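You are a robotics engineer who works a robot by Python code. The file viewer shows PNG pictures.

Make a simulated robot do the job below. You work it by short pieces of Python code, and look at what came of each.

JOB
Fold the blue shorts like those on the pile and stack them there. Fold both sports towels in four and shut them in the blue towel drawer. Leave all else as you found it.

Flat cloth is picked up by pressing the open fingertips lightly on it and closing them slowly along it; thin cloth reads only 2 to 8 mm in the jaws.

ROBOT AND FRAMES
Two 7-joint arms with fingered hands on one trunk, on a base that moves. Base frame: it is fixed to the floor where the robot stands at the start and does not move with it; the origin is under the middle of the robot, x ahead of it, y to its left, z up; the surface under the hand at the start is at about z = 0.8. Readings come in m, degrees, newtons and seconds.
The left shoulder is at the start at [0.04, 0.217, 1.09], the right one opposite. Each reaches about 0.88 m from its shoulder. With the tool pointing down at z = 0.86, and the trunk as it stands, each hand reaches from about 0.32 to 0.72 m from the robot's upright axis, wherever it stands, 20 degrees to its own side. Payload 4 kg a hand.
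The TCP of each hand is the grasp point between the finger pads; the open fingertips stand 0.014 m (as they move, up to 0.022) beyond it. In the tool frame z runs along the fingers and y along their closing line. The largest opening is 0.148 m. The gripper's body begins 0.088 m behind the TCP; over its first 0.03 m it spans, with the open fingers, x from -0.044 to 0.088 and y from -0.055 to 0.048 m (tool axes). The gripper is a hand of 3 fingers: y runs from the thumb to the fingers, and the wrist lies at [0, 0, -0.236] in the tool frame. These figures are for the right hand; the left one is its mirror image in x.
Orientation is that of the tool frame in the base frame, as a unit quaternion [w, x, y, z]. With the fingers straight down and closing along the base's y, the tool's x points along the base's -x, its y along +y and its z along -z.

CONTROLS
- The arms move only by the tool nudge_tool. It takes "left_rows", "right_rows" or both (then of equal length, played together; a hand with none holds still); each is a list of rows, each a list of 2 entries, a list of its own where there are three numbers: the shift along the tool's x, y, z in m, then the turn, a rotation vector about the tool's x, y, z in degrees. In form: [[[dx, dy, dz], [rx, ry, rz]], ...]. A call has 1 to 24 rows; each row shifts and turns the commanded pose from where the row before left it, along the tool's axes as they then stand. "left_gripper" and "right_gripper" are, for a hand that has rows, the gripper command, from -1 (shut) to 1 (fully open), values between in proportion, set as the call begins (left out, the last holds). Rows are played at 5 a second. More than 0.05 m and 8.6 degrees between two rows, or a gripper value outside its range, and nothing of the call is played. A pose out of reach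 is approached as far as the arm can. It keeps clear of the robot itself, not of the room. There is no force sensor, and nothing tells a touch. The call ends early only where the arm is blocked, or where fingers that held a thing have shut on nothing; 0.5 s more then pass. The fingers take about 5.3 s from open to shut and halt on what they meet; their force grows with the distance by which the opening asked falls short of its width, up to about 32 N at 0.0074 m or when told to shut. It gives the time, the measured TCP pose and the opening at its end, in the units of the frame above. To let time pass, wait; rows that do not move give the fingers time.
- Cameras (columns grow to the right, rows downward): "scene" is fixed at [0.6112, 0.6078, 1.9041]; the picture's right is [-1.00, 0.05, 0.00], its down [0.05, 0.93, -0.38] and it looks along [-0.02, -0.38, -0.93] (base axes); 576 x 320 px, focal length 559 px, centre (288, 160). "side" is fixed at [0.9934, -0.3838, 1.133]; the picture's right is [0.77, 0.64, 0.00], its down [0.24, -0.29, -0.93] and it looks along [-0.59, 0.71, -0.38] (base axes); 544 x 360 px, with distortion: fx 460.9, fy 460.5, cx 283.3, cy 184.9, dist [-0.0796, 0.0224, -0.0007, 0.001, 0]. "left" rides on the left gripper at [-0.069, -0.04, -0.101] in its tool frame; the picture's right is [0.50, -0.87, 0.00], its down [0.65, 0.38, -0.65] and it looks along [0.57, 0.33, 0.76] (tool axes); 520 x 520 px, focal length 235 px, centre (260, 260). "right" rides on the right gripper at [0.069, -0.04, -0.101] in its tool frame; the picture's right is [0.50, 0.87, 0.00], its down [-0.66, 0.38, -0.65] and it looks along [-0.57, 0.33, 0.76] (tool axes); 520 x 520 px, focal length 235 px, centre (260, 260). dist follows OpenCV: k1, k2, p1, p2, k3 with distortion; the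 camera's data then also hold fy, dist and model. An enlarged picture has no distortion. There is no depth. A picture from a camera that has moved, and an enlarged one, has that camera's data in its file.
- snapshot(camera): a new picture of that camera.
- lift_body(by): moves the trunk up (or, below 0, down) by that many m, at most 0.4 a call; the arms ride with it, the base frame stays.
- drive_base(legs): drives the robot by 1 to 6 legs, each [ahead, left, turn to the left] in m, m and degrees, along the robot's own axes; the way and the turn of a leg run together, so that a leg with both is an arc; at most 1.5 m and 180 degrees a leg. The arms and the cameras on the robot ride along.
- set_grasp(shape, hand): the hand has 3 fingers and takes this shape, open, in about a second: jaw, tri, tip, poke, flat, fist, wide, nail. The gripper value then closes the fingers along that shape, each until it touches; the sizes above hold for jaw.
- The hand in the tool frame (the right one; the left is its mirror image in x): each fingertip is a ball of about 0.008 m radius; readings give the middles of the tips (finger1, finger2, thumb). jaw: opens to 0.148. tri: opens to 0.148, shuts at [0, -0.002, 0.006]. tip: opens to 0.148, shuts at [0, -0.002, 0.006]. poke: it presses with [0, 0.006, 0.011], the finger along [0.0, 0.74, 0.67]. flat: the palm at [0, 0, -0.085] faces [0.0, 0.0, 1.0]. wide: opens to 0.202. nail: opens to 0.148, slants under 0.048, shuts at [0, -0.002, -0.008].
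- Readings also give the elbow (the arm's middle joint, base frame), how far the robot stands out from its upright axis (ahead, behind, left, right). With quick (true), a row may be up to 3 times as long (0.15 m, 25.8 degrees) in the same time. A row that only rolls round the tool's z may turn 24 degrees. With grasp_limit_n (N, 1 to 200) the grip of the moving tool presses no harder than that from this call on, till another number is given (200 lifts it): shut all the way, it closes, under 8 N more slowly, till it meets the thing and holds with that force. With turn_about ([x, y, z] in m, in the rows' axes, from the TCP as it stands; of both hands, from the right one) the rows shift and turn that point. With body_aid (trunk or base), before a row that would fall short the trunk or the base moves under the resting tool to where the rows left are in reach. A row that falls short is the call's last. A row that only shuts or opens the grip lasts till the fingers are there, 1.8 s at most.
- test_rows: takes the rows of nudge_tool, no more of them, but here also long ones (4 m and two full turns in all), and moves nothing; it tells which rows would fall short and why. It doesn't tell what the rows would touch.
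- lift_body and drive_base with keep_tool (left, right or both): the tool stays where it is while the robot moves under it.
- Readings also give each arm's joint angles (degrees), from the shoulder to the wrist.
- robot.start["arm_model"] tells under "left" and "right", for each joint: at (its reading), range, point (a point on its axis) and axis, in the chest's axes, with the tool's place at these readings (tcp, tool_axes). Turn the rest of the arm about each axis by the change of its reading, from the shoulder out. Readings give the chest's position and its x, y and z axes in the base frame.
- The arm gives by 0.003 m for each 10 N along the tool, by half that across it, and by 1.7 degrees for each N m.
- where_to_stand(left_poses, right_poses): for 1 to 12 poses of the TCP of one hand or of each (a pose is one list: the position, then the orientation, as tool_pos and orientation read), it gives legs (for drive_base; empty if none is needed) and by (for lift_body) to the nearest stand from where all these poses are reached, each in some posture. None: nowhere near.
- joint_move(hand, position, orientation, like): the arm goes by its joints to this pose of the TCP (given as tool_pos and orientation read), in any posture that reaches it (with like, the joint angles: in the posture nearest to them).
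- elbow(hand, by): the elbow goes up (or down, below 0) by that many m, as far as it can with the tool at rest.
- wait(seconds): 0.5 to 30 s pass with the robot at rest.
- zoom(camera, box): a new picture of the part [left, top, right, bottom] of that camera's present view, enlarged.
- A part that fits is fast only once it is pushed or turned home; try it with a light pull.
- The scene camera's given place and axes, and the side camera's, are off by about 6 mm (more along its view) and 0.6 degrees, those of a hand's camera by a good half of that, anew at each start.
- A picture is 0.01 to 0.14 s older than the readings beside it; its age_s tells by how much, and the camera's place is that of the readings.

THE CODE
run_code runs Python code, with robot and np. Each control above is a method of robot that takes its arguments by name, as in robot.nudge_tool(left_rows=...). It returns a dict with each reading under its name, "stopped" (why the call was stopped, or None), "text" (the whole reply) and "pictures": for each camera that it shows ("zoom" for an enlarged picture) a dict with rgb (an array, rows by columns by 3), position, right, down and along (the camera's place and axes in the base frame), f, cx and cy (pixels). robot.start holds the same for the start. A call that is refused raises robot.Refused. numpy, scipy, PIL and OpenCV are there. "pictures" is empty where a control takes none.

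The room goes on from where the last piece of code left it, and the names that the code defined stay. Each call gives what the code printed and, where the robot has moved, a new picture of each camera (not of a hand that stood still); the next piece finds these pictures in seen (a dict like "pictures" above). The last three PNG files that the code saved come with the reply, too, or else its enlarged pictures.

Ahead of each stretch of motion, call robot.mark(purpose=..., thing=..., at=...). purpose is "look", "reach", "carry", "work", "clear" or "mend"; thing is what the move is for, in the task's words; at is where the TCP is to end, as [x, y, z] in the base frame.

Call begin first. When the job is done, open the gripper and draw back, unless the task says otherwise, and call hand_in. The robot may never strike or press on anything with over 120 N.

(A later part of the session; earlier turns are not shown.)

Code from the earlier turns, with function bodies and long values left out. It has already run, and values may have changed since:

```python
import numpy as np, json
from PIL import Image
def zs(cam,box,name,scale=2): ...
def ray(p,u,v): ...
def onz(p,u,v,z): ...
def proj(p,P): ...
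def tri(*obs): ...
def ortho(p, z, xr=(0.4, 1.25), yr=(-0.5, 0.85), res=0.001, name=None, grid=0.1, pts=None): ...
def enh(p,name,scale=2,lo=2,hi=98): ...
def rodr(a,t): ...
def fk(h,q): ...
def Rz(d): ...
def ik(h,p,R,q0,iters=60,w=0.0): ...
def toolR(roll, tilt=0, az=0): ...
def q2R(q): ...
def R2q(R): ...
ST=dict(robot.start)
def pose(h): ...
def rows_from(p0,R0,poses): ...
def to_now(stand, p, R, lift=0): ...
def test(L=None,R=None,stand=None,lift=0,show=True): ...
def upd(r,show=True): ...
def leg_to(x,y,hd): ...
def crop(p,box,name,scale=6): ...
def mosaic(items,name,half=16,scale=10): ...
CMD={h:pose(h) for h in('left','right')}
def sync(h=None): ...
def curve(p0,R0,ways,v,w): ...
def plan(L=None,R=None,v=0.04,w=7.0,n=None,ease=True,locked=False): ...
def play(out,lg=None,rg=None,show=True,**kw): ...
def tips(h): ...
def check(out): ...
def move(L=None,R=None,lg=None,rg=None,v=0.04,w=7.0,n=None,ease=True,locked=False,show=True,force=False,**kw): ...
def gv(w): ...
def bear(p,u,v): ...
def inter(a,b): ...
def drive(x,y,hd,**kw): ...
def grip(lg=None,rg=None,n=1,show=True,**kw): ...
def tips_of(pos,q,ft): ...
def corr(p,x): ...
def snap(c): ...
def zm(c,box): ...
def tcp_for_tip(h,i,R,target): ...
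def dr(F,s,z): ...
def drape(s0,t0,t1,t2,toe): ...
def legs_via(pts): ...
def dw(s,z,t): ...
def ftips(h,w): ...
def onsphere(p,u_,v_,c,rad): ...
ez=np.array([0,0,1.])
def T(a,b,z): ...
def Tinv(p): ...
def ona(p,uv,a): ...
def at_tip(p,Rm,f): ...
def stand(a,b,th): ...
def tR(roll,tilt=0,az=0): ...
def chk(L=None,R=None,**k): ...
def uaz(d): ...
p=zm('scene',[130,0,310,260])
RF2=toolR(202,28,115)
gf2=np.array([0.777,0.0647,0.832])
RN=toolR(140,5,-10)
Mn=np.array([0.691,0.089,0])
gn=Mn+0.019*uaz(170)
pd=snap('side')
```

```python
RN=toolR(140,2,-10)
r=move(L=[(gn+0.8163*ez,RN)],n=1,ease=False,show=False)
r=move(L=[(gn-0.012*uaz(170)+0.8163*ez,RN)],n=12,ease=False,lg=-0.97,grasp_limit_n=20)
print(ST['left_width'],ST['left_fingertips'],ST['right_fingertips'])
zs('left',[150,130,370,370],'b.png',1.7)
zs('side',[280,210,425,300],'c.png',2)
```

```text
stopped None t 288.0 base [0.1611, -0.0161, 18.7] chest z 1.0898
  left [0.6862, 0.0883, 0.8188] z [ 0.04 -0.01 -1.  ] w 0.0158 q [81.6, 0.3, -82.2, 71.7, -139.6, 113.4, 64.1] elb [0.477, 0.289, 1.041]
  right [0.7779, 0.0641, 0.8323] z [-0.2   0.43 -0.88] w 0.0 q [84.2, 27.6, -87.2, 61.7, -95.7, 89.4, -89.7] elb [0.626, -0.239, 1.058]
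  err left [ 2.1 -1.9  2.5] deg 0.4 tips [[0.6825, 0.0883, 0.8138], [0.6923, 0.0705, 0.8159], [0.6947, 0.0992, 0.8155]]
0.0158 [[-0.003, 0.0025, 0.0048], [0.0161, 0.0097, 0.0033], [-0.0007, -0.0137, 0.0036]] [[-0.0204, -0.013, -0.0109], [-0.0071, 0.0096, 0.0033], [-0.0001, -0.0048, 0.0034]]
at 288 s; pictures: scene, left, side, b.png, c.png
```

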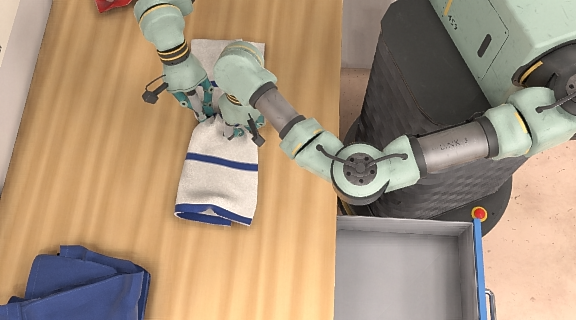

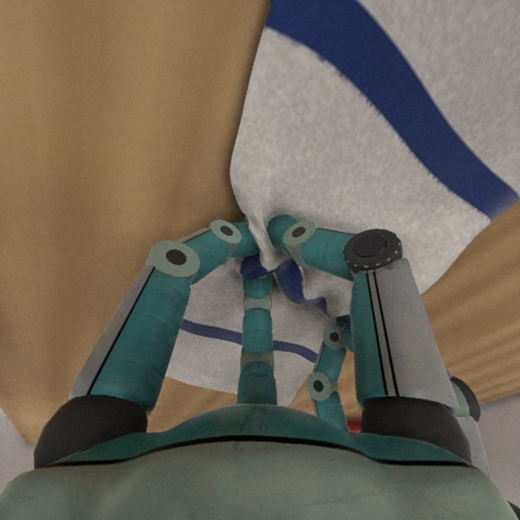

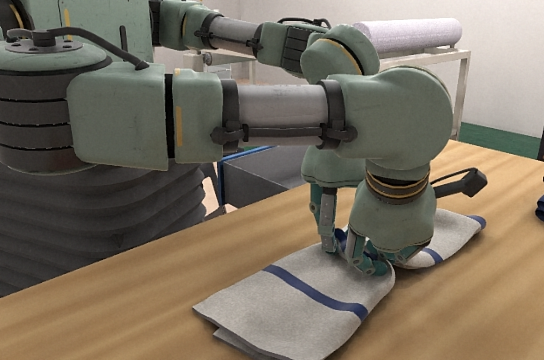

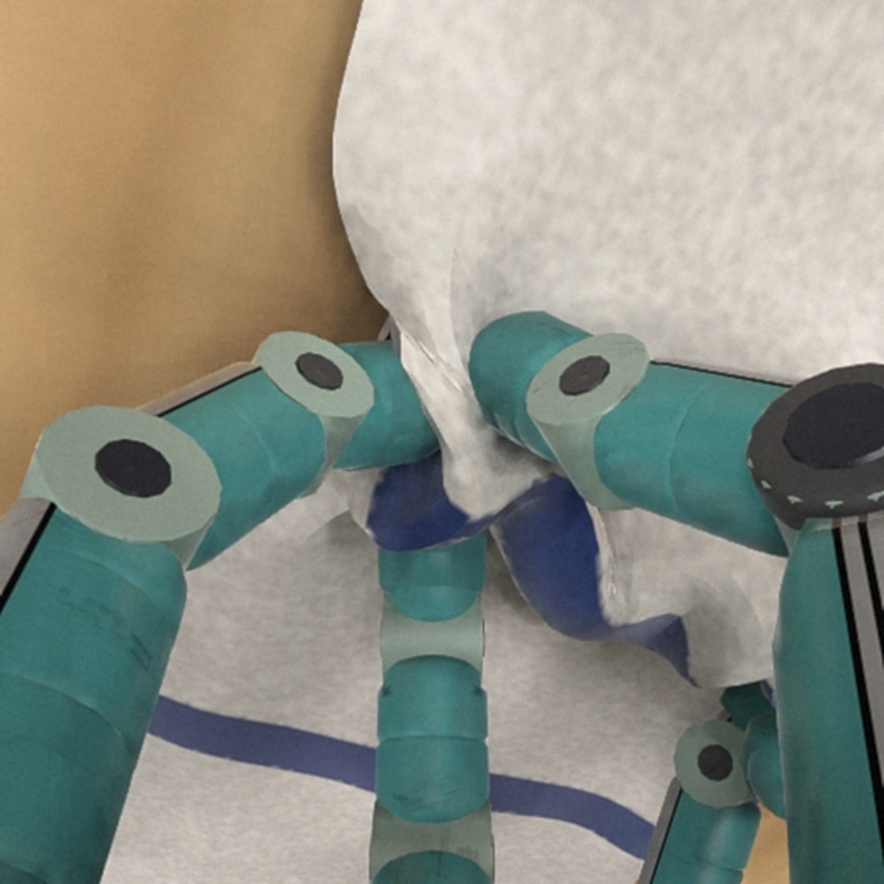

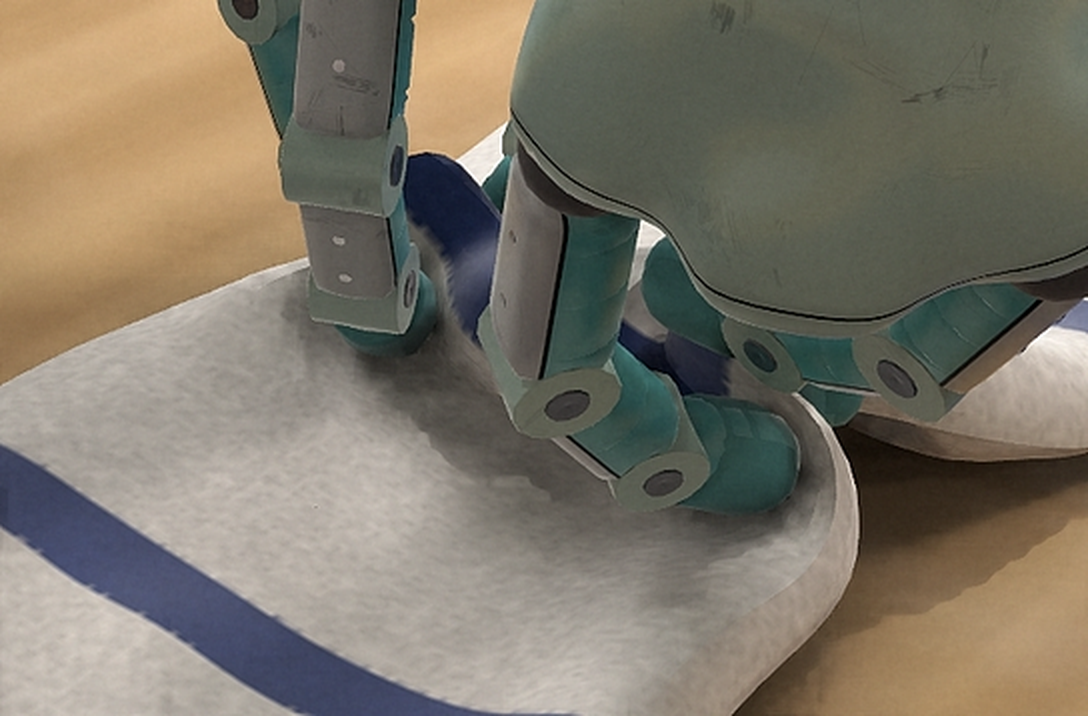

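```python
pl_,Rl_=CMD['left'];pr_,Rr_=CMD['right']
RLh=toolR(140,18,-5);RRh=toolR(202,20,125)
L=[(pl_+0.04*ez,toolR(140,6,-10)),(pl_+[-0.02,0.01,0.15],RLh),(pl_+[-0.04,0.02,0.275],RLh)]
R=[(pr_+0.028*ez,Rr_),(pr_+[-0.016,0.01,0.135],RRh),(pr_+[-0.036,0.02,0.26],RRh)]
chk(L,R,locked=True,v=0.025)
robot.mark(purpose='work',thing='white sports towel',at=R[-1][0].round(3).tolist())
r=move(L,R,locked=True,v=0.025)
print(ST['left_fingertips'],ST['right_fingertips'])
pd=snap('side');Image.fromarray(pd['rgb']).resize((1088,720),Image.LANCZOS).save('c.png')
```

```text
13 every row is in reach
stopped None t 292.0 base [0.1611, -0.0161, 18.8] chest z 1.0909
  left [0.6444, 0.1086, 1.0914] z [ 0.31 -0.02 -0.95] w 0.0155 q [108.0, 9.3, -71.9, 89.3, -133.1, 127.0, 67.7] elb [0.441, 0.339, 1.213]
  right [0.7408, 0.0837, 1.0919] z [-0.2   0.28 -0.94] w 0.0 q [114.0, 17.0, -95.9, 50.6, -95.4, 121.4, -96.6] elb [0.599, -0.18, 1.235]
  err left [ 0.3 -1.6  0.1] deg 0.4 tips [[0.6434, 0.1081, 1.0852], [0.6513, 0.0921, 1.0896], [0.6535, 0.1195, 1.0903]]
  err right [-0.2 -1.  -0.1] deg 0.2 tips [[0.7199, 0.0838, 1.1078], [0.7369, 0.0735, 1.0861], [0.7384, 0.0888, 1.0903]]
[[-0.0019, 0.0021, 0.0056], [0.0152, 0.0087, 0.0042], [-0.0007, -0.0137, 0.0036]] [[-0.0203, -0.0126, -0.0108], [-0.0071, 0.0096, 0.0033], [-0.0001, -0.0048, 0.0034]]
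at 292 s; pictures: scene, right, left, side, c.png
```

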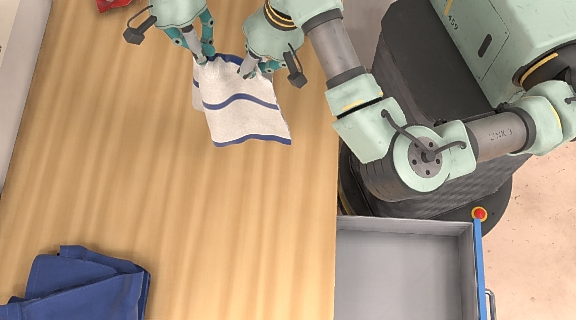

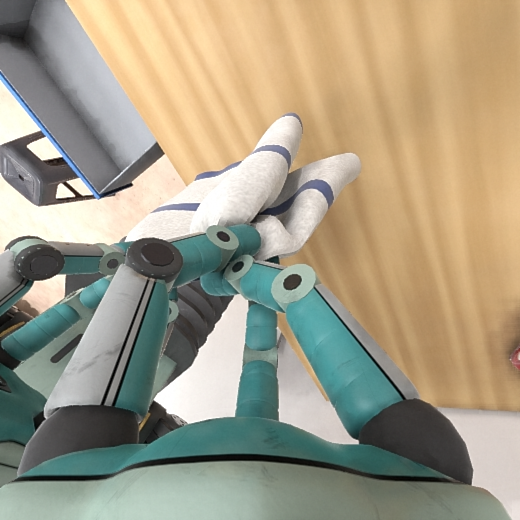

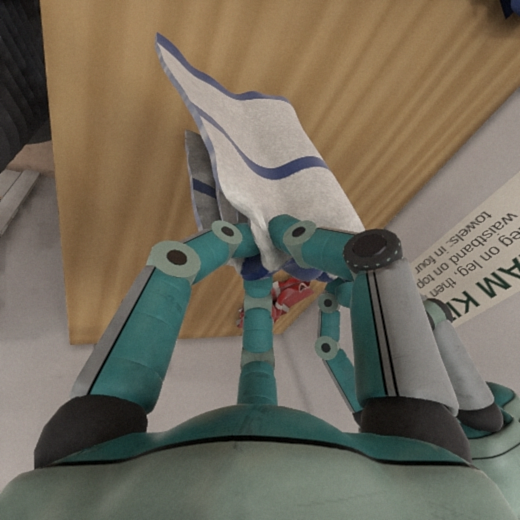

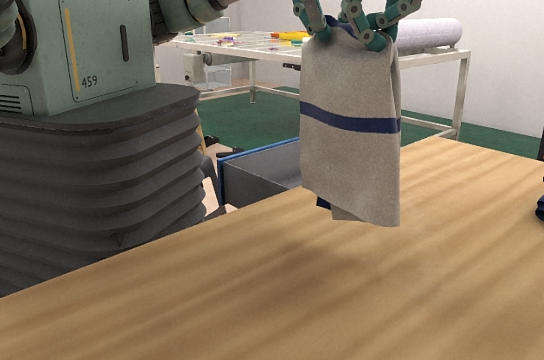

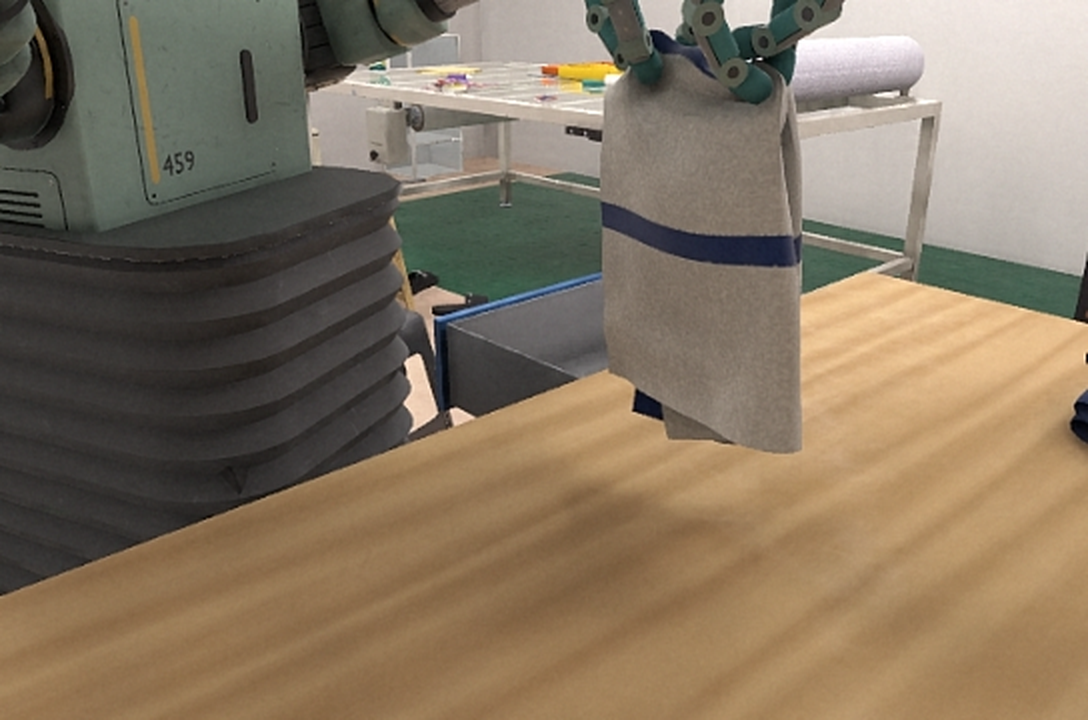

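```python
for nm,uv in [('outer far',(800,452)),('outer near',(609,372)),('inner',(668,437)),('blue inner',(634,411))]:
    o,d=ray(pd,uv[0]/2,uv[1]/2);t=(0.09-o[1])/d[1];print(nm,(o+t*d).round(3))
S2=stand(-0.31,-0.04,78)
RLd=tR(154,33,15);RRd=tR(216,23,52)
aL,aR=-0.163,-0.066
Ld=[(T(aL,0.595,1.05),RLd),(T(aL,0.595,0.92),RLd),(T(aL,0.49,0.80),RLd),(T(aL,0.378,0.695),RLd)]
Rd=[(T(aR,0.595,1.05),RRd),(T(aR,0.595,0.92),RRd),(T(aR,0.49,0.80),RRd),(T(aR,0.378,0.695),RRd)]
for S in(S2,stand(-0.31,-0.04,70),stand(-0.31,-0.03,86)):
    r=test(L=Ld,R=Rd,stand=S,show=False);print(np.round(S,3),' | '.join(l[:400] for l in r['text'].split('\n') if 'fingertips at the last' not in l))
```

```text
outer far [0.775 0.09  0.869]
outer near [0.626 0.09  0.882]
inner [0.678 0.09  0.848]
blue inner [0.649 0.09  0.859]
[ 1.62e-01 -8.00e-03  7.21e+01] every row is in reach
[ 1.62e-01 -8.00e-03  6.41e+01] every row is in reach
[1.63e-01 2.00e-03 8.01e+01] every row is in reach
at 295 s; pictures: scene, side
```

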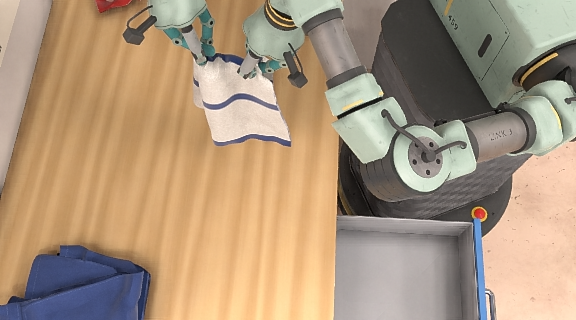

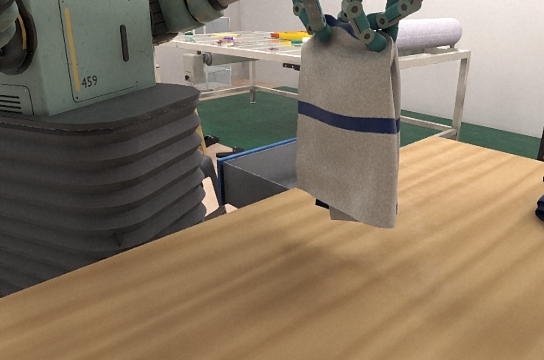

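```python
S2=stand(-0.31,-0.04,76)
robot.mark(purpose='carry',thing='white sports towel',at=T(aR,0.378,0.695).round(3).tolist())
r=drive(*S2)
print(Tinv(pose('left')[0]),Tinv(pose('right')[0]),ST['left_fingertips'],ST['right_fingertips'])
```

```text
stopped None t 297.7 base [0.155, -0.0114, 69.3] chest z 1.0909
  left [0.3668, 0.4476, 1.0922] z [ 0.21  0.22 -0.95] w 0.0151 q [108.0, 9.4, -71.8, 89.4, -133.0, 127.1, 67.7] elb [0.059, 0.437, 1.213]
  right [0.4476, 0.5073, 1.0922] z [-0.34  0.03 -0.94] w 0.0 q [114.1, 16.9, -96.0, 50.4, -95.4, 121.4, -96.8] elb [0.561, 0.231, 1.235]
[-0.15264208  0.43420962  1.0922    ] [-0.07840681  0.50189902  1.0922    ] [[-0.0028, 0.0011, 0.0056], [0.0141, 0.0113, 0.0033], [-0.0007, -0.0137, 0.0036]] [[-0.0203, -0.0126, -0.0108], [-0.0076, 0.01, 0.0044], [-0.0001, -0.0048, 0.0034]]
at 298 s; pictures: scene, right, left, side
```

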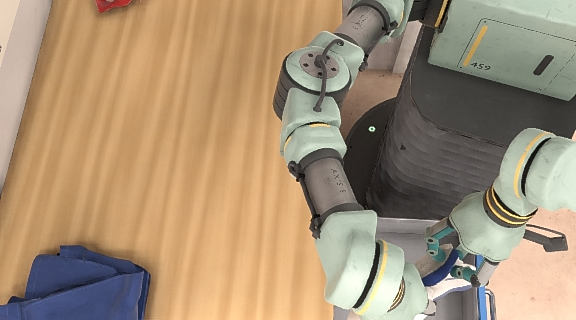

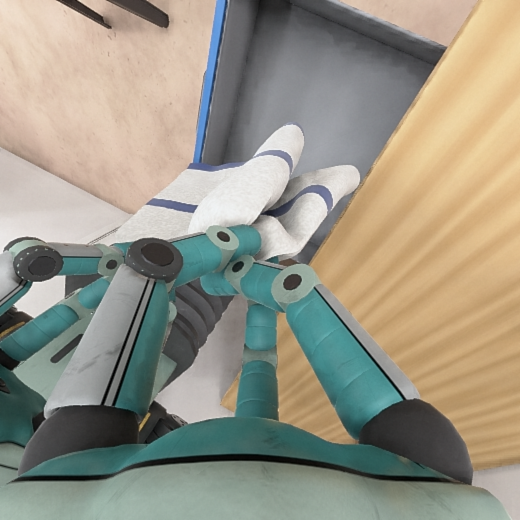

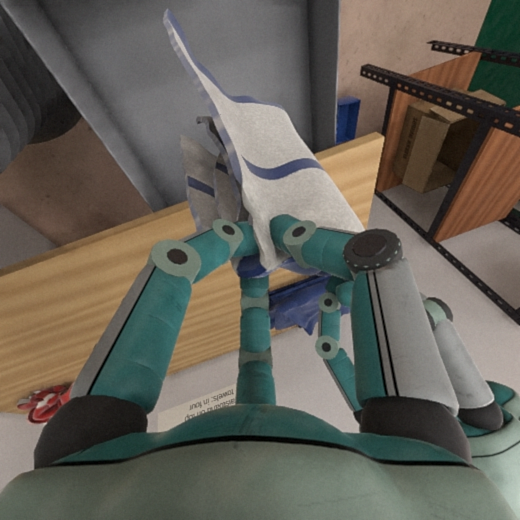

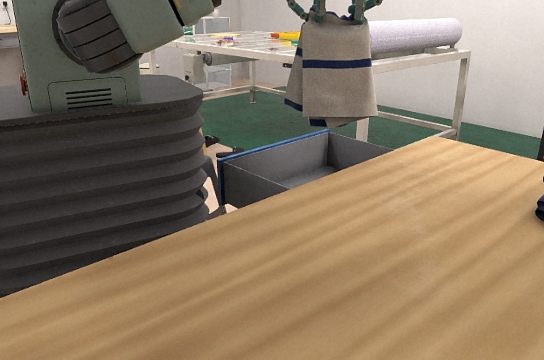

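```python
L=[(T(aL-0.004,0.555,1.04),RLd),(T(aL,0.578,0.93),RLd)]
R=[(T(aR-0.004,0.56,1.04),RRd),(T(aR,0.578,0.93),RRd)]
chk(L,R,locked=True,v=0.03)
r=move(L,R,locked=True,v=0.03)
print(ST['left_fingertips'],ST['right_fingertips'])
zs('side',[200,60,420,230],'c.png',2)
```

```text
13 every row is in reach
stopped None t 304.7 base [0.155, -0.0114, 69.2] chest z 1.0909
  left [0.3703, 0.5935, 0.9302] z [ 0.54  0.09 -0.84] w 0.0151 q [81.3, 20.8, -66.1, 78.4, -126.2, 89.9, 16.2] elb [-0.006, 0.467, 1.05]
  right [0.4679, 0.5826, 0.9298] z [ 0.27  0.28 -0.92] w 0.0 q [103.9, 11.3, -104.6, 70.1, -125.5, 96.2, -20.6] elb [0.539, 0.268, 1.172]
  err left [-1.   1.8  0.2] deg 0.3 tips [[0.3698, 0.5943, 0.9245], [0.3798, 0.5777, 0.9304], [0.3775, 0.6056, 0.9318]]
  err right [ 0.1  0.9 -0.2] deg 0.2 tips [[0.442, 0.5812, 0.9334], [0.4699, 0.5726, 0.9222], [0.4663, 0.5876, 0.9271]]
[[-0.0032, 0.0016, 0.0046], [0.0156, 0.0091, 0.0035], [-0.0007, -0.0137, 0.0036]] [[-0.0203, -0.0126, -0.0108], [-0.0057, 0.0103, 0.0047], [-0.0001, -0.0048, 0.0034]]
at 305 s; pictures: scene, right, left, side, c.png
```

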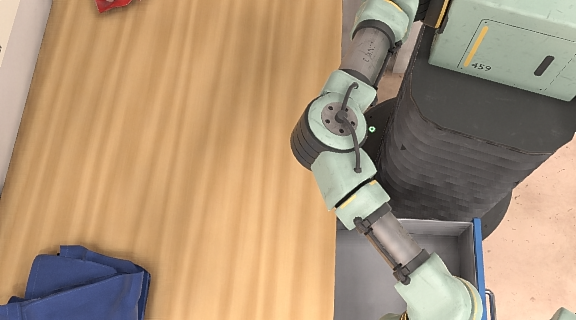

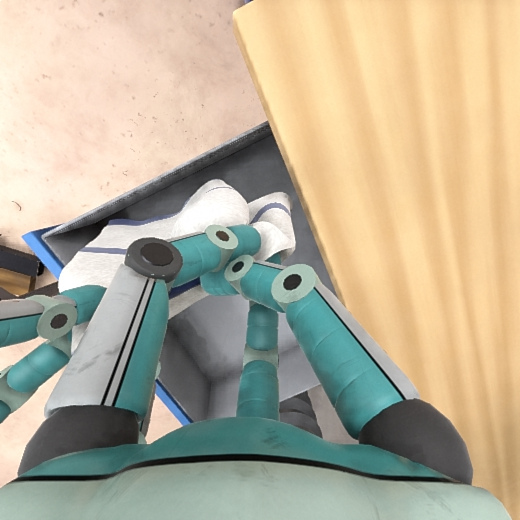

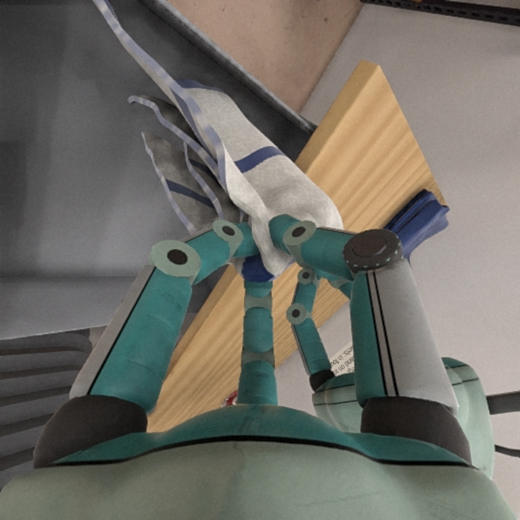

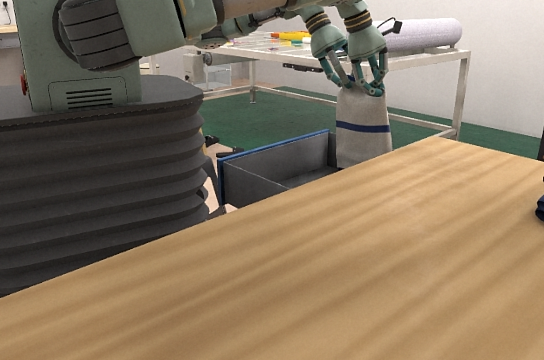

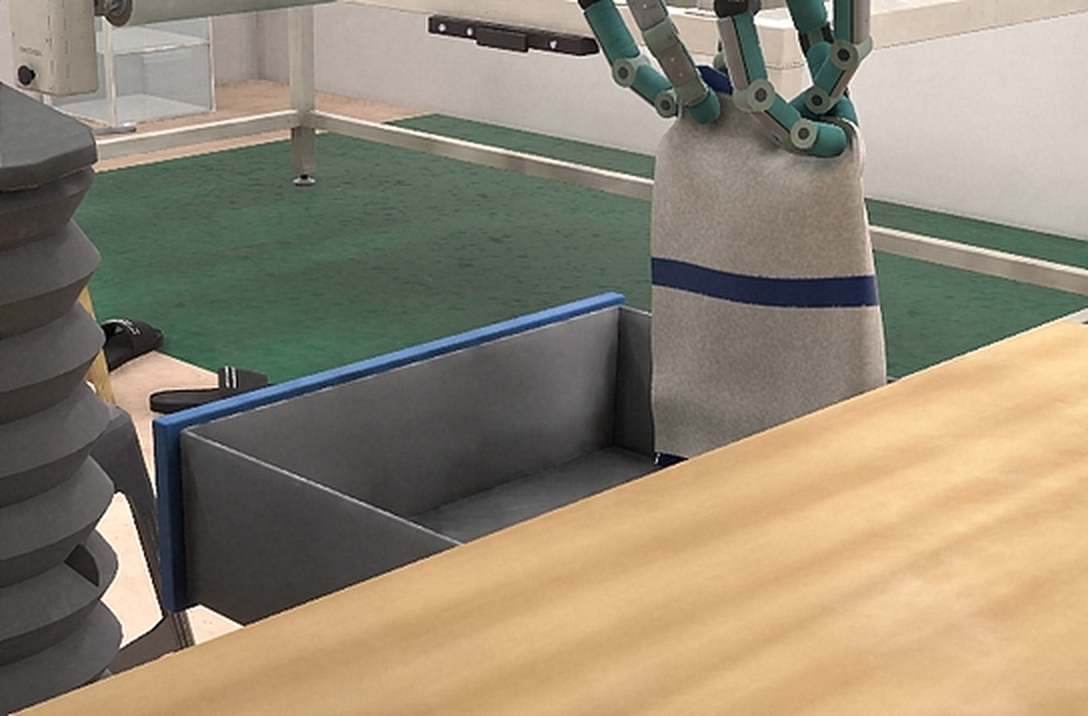

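```python
L=[(T(aL,0.597,0.905),RLd),(T(aL,0.56,0.862),RLd),(T(aL,0.43,0.742),RLd)]
R=[(T(aR,0.597,0.905),RRd),(T(aR,0.56,0.862),RRd),(T(aR,0.43,0.742),RRd)]
r=move(L,R,locked=True,v=0.022)
print(ST['left_fingertips'],ST['right_fingertips'])
zs('side',[200,60,420,230],'c.png',2)
zs('scene',[310,170,510,320],'b.png',2)
```

```text
stopped None t 308.5 base [0.155, -0.0114, 69.2] chest z 1.0907
  left [0.3562, 0.4455, 0.7422] z [ 0.54  0.09 -0.84] w 0.0151 q [57.0, 25.1, -73.5, 107.2, -150.3, 79.8, 42.6] elb [-0.05, 0.423, 0.912]
  right [0.4522, 0.4353, 0.7418] z [ 0.27  0.28 -0.92] w 0.0 q [87.7, 23.7, -112.1, 107.6, -149.8, 93.2, 14.0] elb [0.608, 0.231, 1.066]
  err left [0.1 1.  0.2] deg 0.3 tips [[0.3557, 0.4463, 0.7365], [0.3656, 0.4297, 0.7424], [0.3634, 0.4576, 0.7438]]
  err right [-0.4  0.8 -0.2] deg 0.2 tips [[0.4263, 0.4339, 0.7454], [0.4542, 0.4253, 0.7342], [0.4506, 0.4403, 0.7391]]
[[-0.0032, 0.0016, 0.0046], [0.0156, 0.0091, 0.0035], [-0.0007, -0.0137, 0.0036]] [[-0.0203, -0.0126, -0.0108], [-0.0057, 0.0103, 0.0047], [-0.0001, -0.0048, 0.0034]]
at 309 s; pictures: scene, right, left, side, c.png, b.png
```

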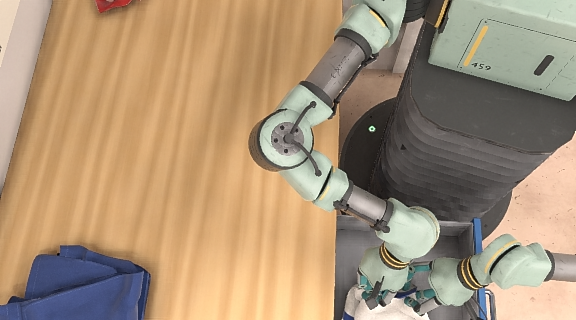

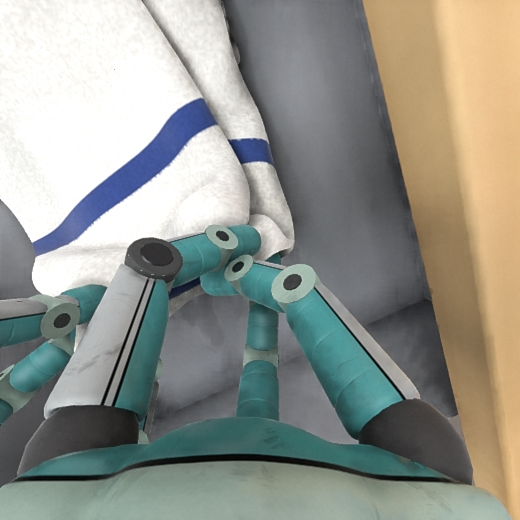

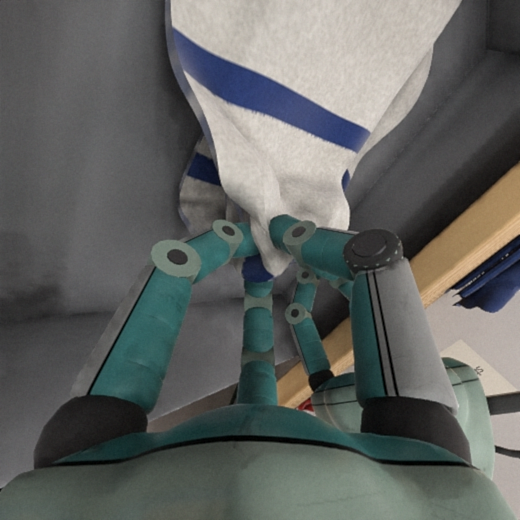

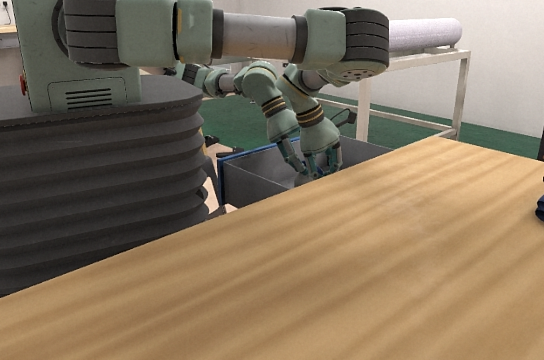

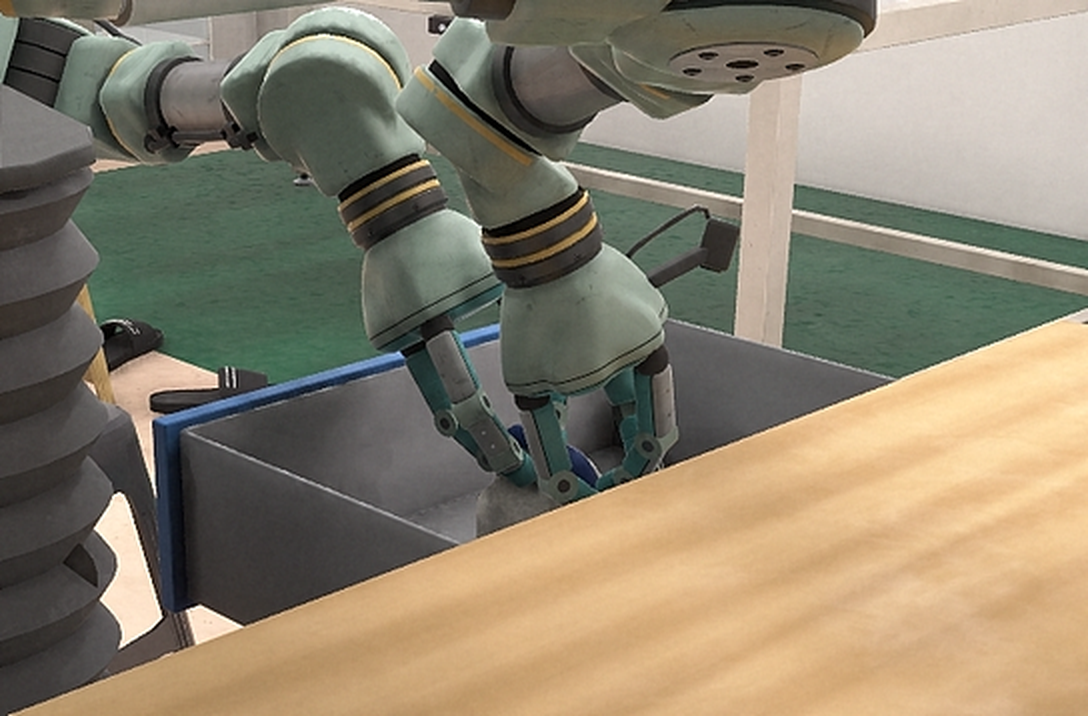

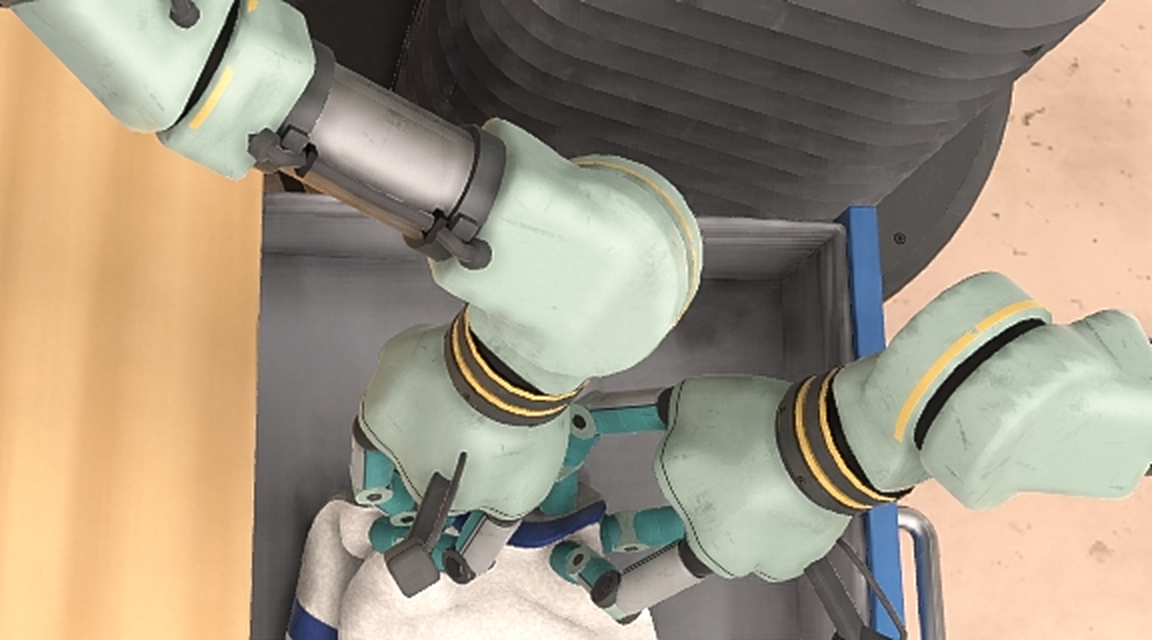

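```python
def spheres(h,p,Rm,w):
    s=1 if h=='right' else -1;r=w/2+0.008;S=[]
    S+=[('palm',[0,0,-0.108],0.050),('palm2',[0,0,-0.135],0.044),('neck',[0,0,-0.175],0.036),('wrist',[0,0,-0.236],0.058),('cam',[s*0.076,-0.044,-0.108],0.021)]
    for az in(-90,30,150):
        u=np.array([np.cos(np.radians(az)),np.sin(np.radians(az)),0])
        S+=[('tip',r*u+[0,0,0.006],0.009),('dip',(r+0.014)*u+[0,0,-0.008],0.01),('kn',(0.04+0.5*r)*u+[0,0,-0.034],0.011),('base',0.042*u+[0,0,-0.088],0.014)]
    return [(n,Tinv(p+Rm@np.array(c,float)),r_) for n,c,r_ in S]
BOX={'table':([0,-0.55,0.774],[0.7,0.72,0.80]),'front':([-0.303,0.27,0.65],[-0.282,0.66,0.773]),'near':([-0.29,0.276,0.655],[0.07,0.281,0.767]),'far':([-0.29,0.648,0.655],[0.07,0.653,0.767]),'floor':([-0.29,0.276,0.655],[0.07,0.653,0.664])}
def clear(h,p,Rm,w):
    o={}
    for b,(lo,hi) in BOX.items():
        d=[(float(np.linalg.norm(c-np.clip(c,lo,hi))-r_),n) for n,c,r_ in spheres(h,p,Rm,w)]
        m=min(d);o[b]='%.3f %s'%m
    return o
def hh(pl,Rl,wl,pr,Rr,wr):
    A=spheres('left',pl,Rl,wl);B=spheres('right',pr,Rr,wr)
    return min((round(float(np.linalg.norm(c-d)-r1-r2),3),n,m) for n,c,r1 in A for m,d,r2 in B)
for aL_,aR_,RL_,RR_ in[(-0.163,-0.066,RLd,RRd),(-0.153,-0.056,tR(150,30,25),tR(216,21,55))]:
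  for w in(0.01,0.05):
    pl=T(aL_,0.378,0.693);pr=T(aR_,0.378,0.695)
    print(w,clear('left',pl,RL_,w));print(w,clear('right',pr,RR_,w),hh(pl,RL_,w,pr,RR_,w))
```

```text
0.01 {'table': '0.152 kn', 'front': '-0.003 cam', 'near': '0.033 palm', 'far': '0.190 cam', 'floor': '0.008 tip'}
0.01 {'table': '0.033 base', 'front': '0.141 palm', 'near': '0.019 palm', 'far': '0.215 cam', 'floor': '0.012 tip'} (0.03, 'palm', 'palm')
0.05 {'table': '0.147 kn', 'front': '-0.003 cam', 'near': '0.033 palm', 'far': '0.190 cam', 'floor': '-0.003 tip'}
0.05 {'table': '0.027 kn', 'front': '0.141 palm', 'near': '0.019 palm', 'far': '0.215 cam', 'floor': '0.004 tip'} (0.025, 'dip', 'kn')
0.01 {'table': '0.142 kn', 'front': '0.017 cam', 'near': '0.027 palm', 'far': '0.196 cam', 'floor': '0.009 tip'}
0.01 {'table': '0.019 base', 'front': '0.155 palm', 'near': '0.021 base', 'far': '0.213 cam', 'floor': '0.012 tip'} (0.024, 'palm', 'palm')
0.05 {'table': '0.138 kn', 'front': '0.017 cam', 'near': '0.027 palm', 'far': '0.196 cam', 'floor': '-0.000 tip'}
0.05 {'table': '0.019 base', 'front': '0.155 palm', 'near': '0.021 base', 'far': '0.213 cam', 'floor': '0.005 tip'} (0.022, 'dip', 'kn')
at 309 s; pictures: none, as the robot has not moved
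```

```python
RLe=tR(150,30,25);RRe=tR(216,21,55)
r=move(L=[(T(-0.154,0.378,0.698),RLe)],R=[(T(-0.056,0.378,0.699),RRe)],locked=True,v=0.02)
zs('scene',[310,170,510,320],'a.png',2)
robot.mark(purpose='clear',thing='white sports towel',at=T(-0.07,0.378,0.86).round(3).tolist())
r=move(L=[(T(-0.157,0.378,0.708),RLe)],R=[(T(-0.056,0.378,0.709),RRe)],n=9,ease=False,lg=gv(0.05),rg=gv(0.05))
print(ST['left_fingertips'],ST['right_fingertips'])
zs('scene',[310,170,510,320],'b.png',2)
```

```text
stopped None t 310.6 base [0.155, -0.0114, 69.2] chest z 1.0903
  left [0.3598, 0.3932, 0.6983] z [ 0.47  0.16 -0.86] w 0.0151 q [58.1, 21.2, -87.0, 111.8, -164.3, 82.3, 53.4] elb [-0.025, 0.42, 0.907]
  right [0.4571, 0.3826, 0.6989] z [ 0.24  0.27 -0.93] w 0.0 q [82.5, 28.6, -114.7, 115.2, -156.9, 91.9, 20.3] elb [0.63, 0.206, 1.035]
  err left [0.1 1.4 0.3] deg 0.2 tips [[0.3589, 0.3947, 0.6927], [0.3689, 0.3792, 0.6958], [0.3676, 0.4048, 0.7006]]
  err right [-0.1  0.8 -0.1] deg 0.3 tips [[0.4313, 0.3812, 0.7036], [0.4588, 0.3726, 0.6913], [0.4554, 0.3876, 0.6963]]
stopped None t 312.8 base [0.155, -0.0114, 69.2] chest z 1.0903
  left [0.3568, 0.3928, 0.7081] z [ 0.47  0.16 -0.86] w 0.0518 q [59.0, 21.7, -86.7, 113.4, -163.9, 83.5, 53.5] elb [-0.027, 0.424, 0.912]
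  right [0.4574, 0.383, 0.7084] z [ 0.24  0.27 -0.93] w 0.0515 q [83.6, 28.9, -114.4, 116.1, -156.0, 92.6, 19.8] elb [0.632, 0.206, 1.042]
  err left [0.1 0.7 0.1] deg 0.2 tips [[0.3299, 0.3984, 0.6872], [0.3731, 0.3629, 0.7041], [0.375, 0.4195, 0.7164]]
  err right [ 0.2  1.2 -0.6] deg 0.3 tips [[0.4914, 0.3836, 0.7106], [0.4434, 0.3576, 0.6903], [0.4418, 0.4126, 0.7065]]
[[-0.0293, 0.0172, 0.0062], [0.0291, 0.017, 0.0063], [-0.0005, -0.0329, 0.0058]] [[0.0291, 0.0167, 0.0061], [-0.0292, 0.0166, 0.0066], [-0.0002, -0.0329, 0.0062]]
at 313 s; pictures: scene, right, left, side, a.png, b.png
```

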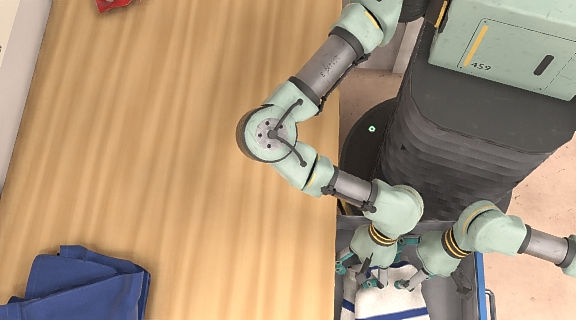

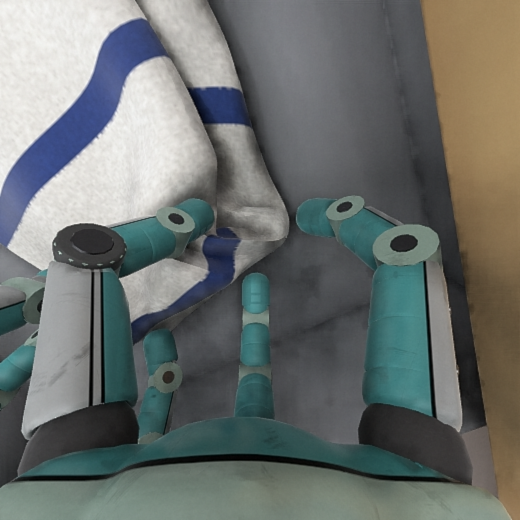

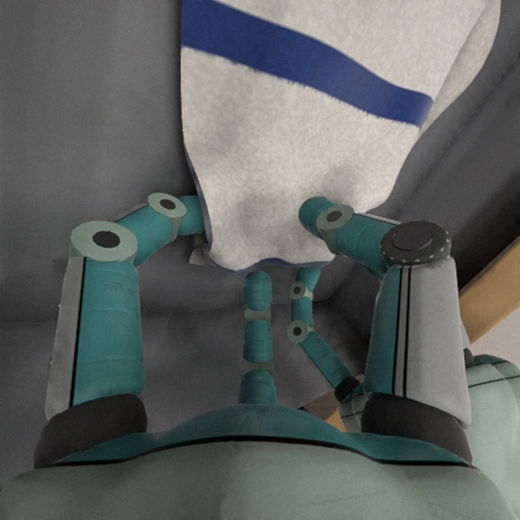

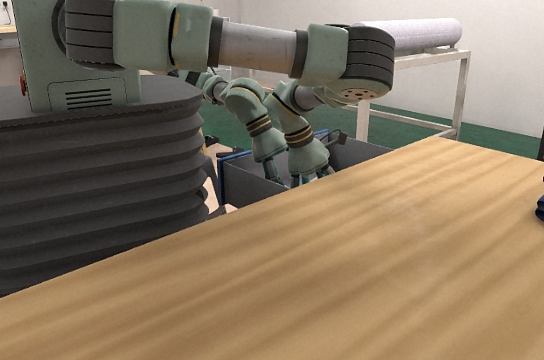

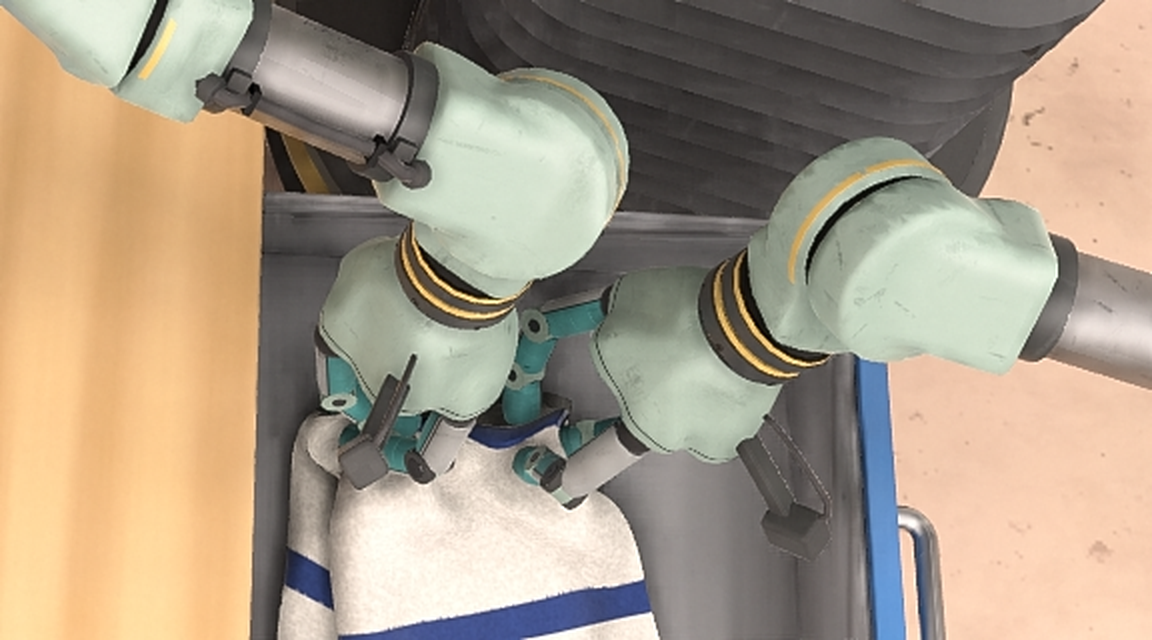

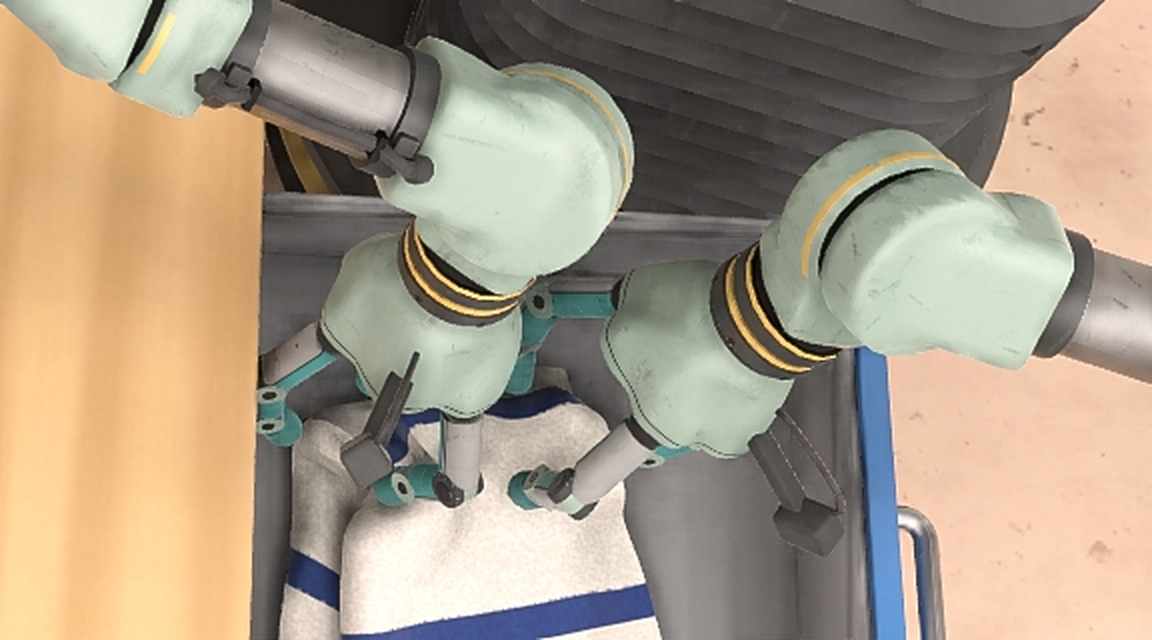

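```python
L=[(T(-0.172,0.376,0.722),RLe),(T(-0.195,0.385,0.78),RLe),(T(-0.26,0.45,0.93),tR(150,12,30))]
R=[(T(-0.06,0.378,0.73),RRe),(T(-0.068,0.385,0.80),RRe),(T(-0.06,0.44,0.93),tR(205,10,55))]
for (pl,RL_),(pr,RR_) in zip(L,R): print(clear('left',pl,RL_,0.05)['front'],clear('right',pr,RR_,0.05)['table'],hh(pl,RL_,0.05,pr,RR_,0.05))
chk(L,R,locked=True,v=0.03)
r=move(L,R,locked=True,v=0.03)
zs('side',[200,100,420,230],'c.png',2)
```

```text
0.019 base 0.001 kn (0.038, 'dip', 'kn')
0.013 kn 0.020 dip (0.056, 'palm', 'palm')
0.136 tip 0.121 tip (0.104, 'wrist', 'wrist')
10 every row is in reach
stopped None t 315.3 base [0.155, -0.0114, 69.2] chest z 1.0903
  left [0.2618, 0.4747, 0.9307] z [ 0.19  0.08 -0.98] w 0.0518 q [92.7, 29.4, -79.8, 108.2, -126.3, 109.6, 28.3] elb [-0.059, 0.469, 1.112]
  right [0.4587, 0.4447, 0.9295] z [ 0.11  0.13 -0.99] w 0.0515 q [105.0, 27.7, -98.3, 99.1, -120.1, 104.9, -2.1] elb [0.622, 0.206, 1.174]
  err left [0.2 0.4 0.7] deg 0.2 tips [[0.2298, 0.4787, 0.9184], [0.2766, 0.4444, 0.9246], [0.2813, 0.5019, 0.9309]]
  err right [-0.8  0.9 -0.5] deg 0.3 tips [[0.4922, 0.439, 0.9263], [0.4376, 0.4207, 0.9173], [0.4483, 0.4763, 0.9261]]
at 315 s; pictures: scene, right, left, side, c.png
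```

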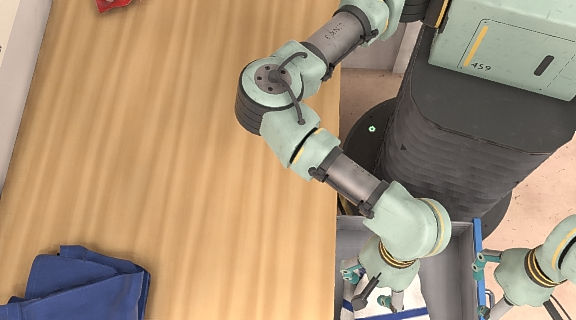

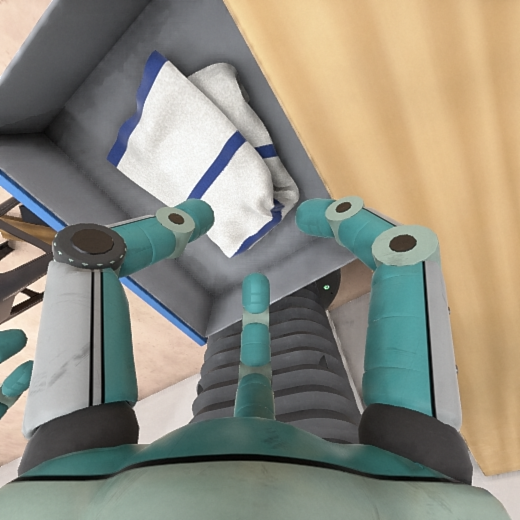

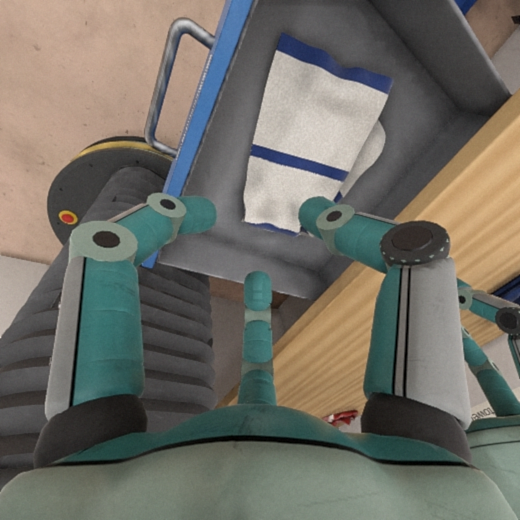

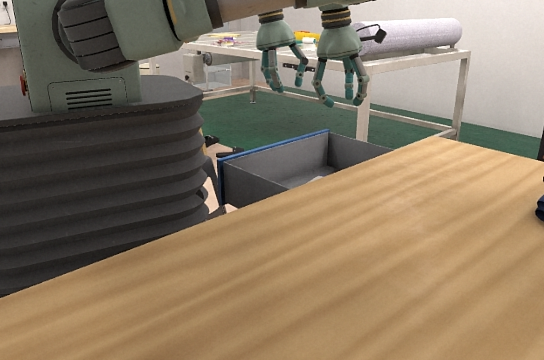

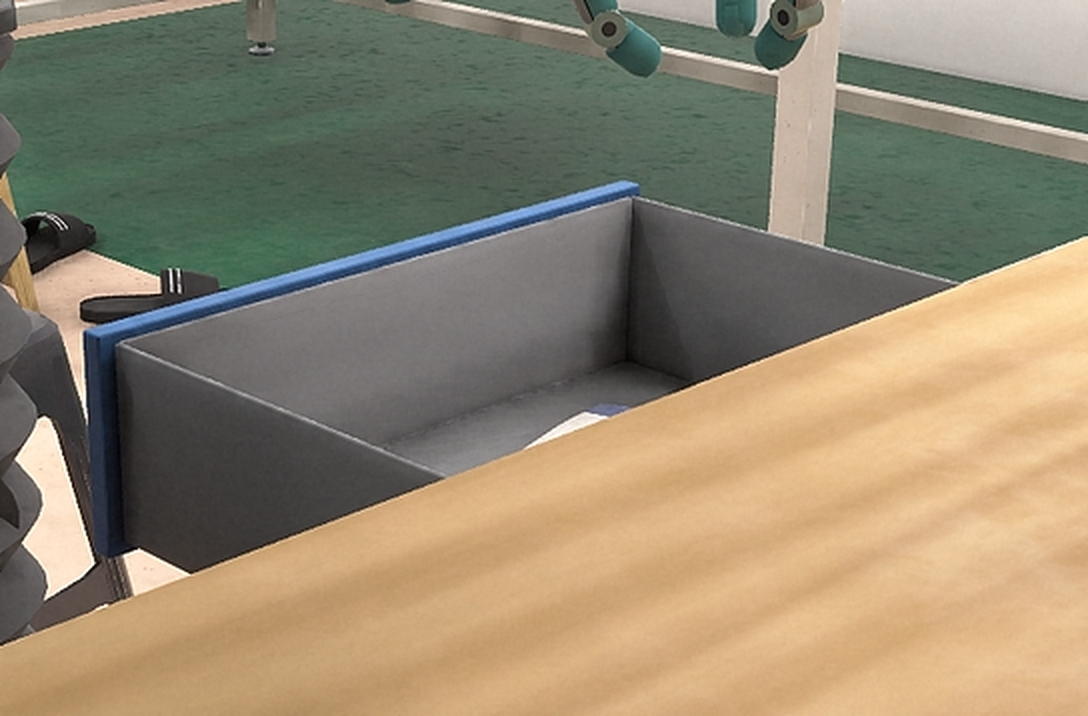

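```python
A1=zm('right',[95,40,325,270]);A2=zm('left',[210,20,430,250])
im=np.hstack([np.array(Image.fromarray(A1['rgb']).resize((780,780),Image.LANCZOS)),np.array(Image.fromarray(A2['rgb']).resize((780,780),Image.LANCZOS))])
Image.fromarray(im).save('a.png')
o1=ortho(A1,0.678,xr=(0.2,0.58),yr=(0.3,0.68),res=0.0006,grid=0.05);o2=ortho(A2,0.678,xr=(0.2,0.58),yr=(0.3,0.68),res=0.0006,grid=0.05)
Image.fromarray(np.hstack([np.array(o1),np.array(o2)])).save('b.png')
```

```text
at 315 s; pictures: a.png, b.png
```

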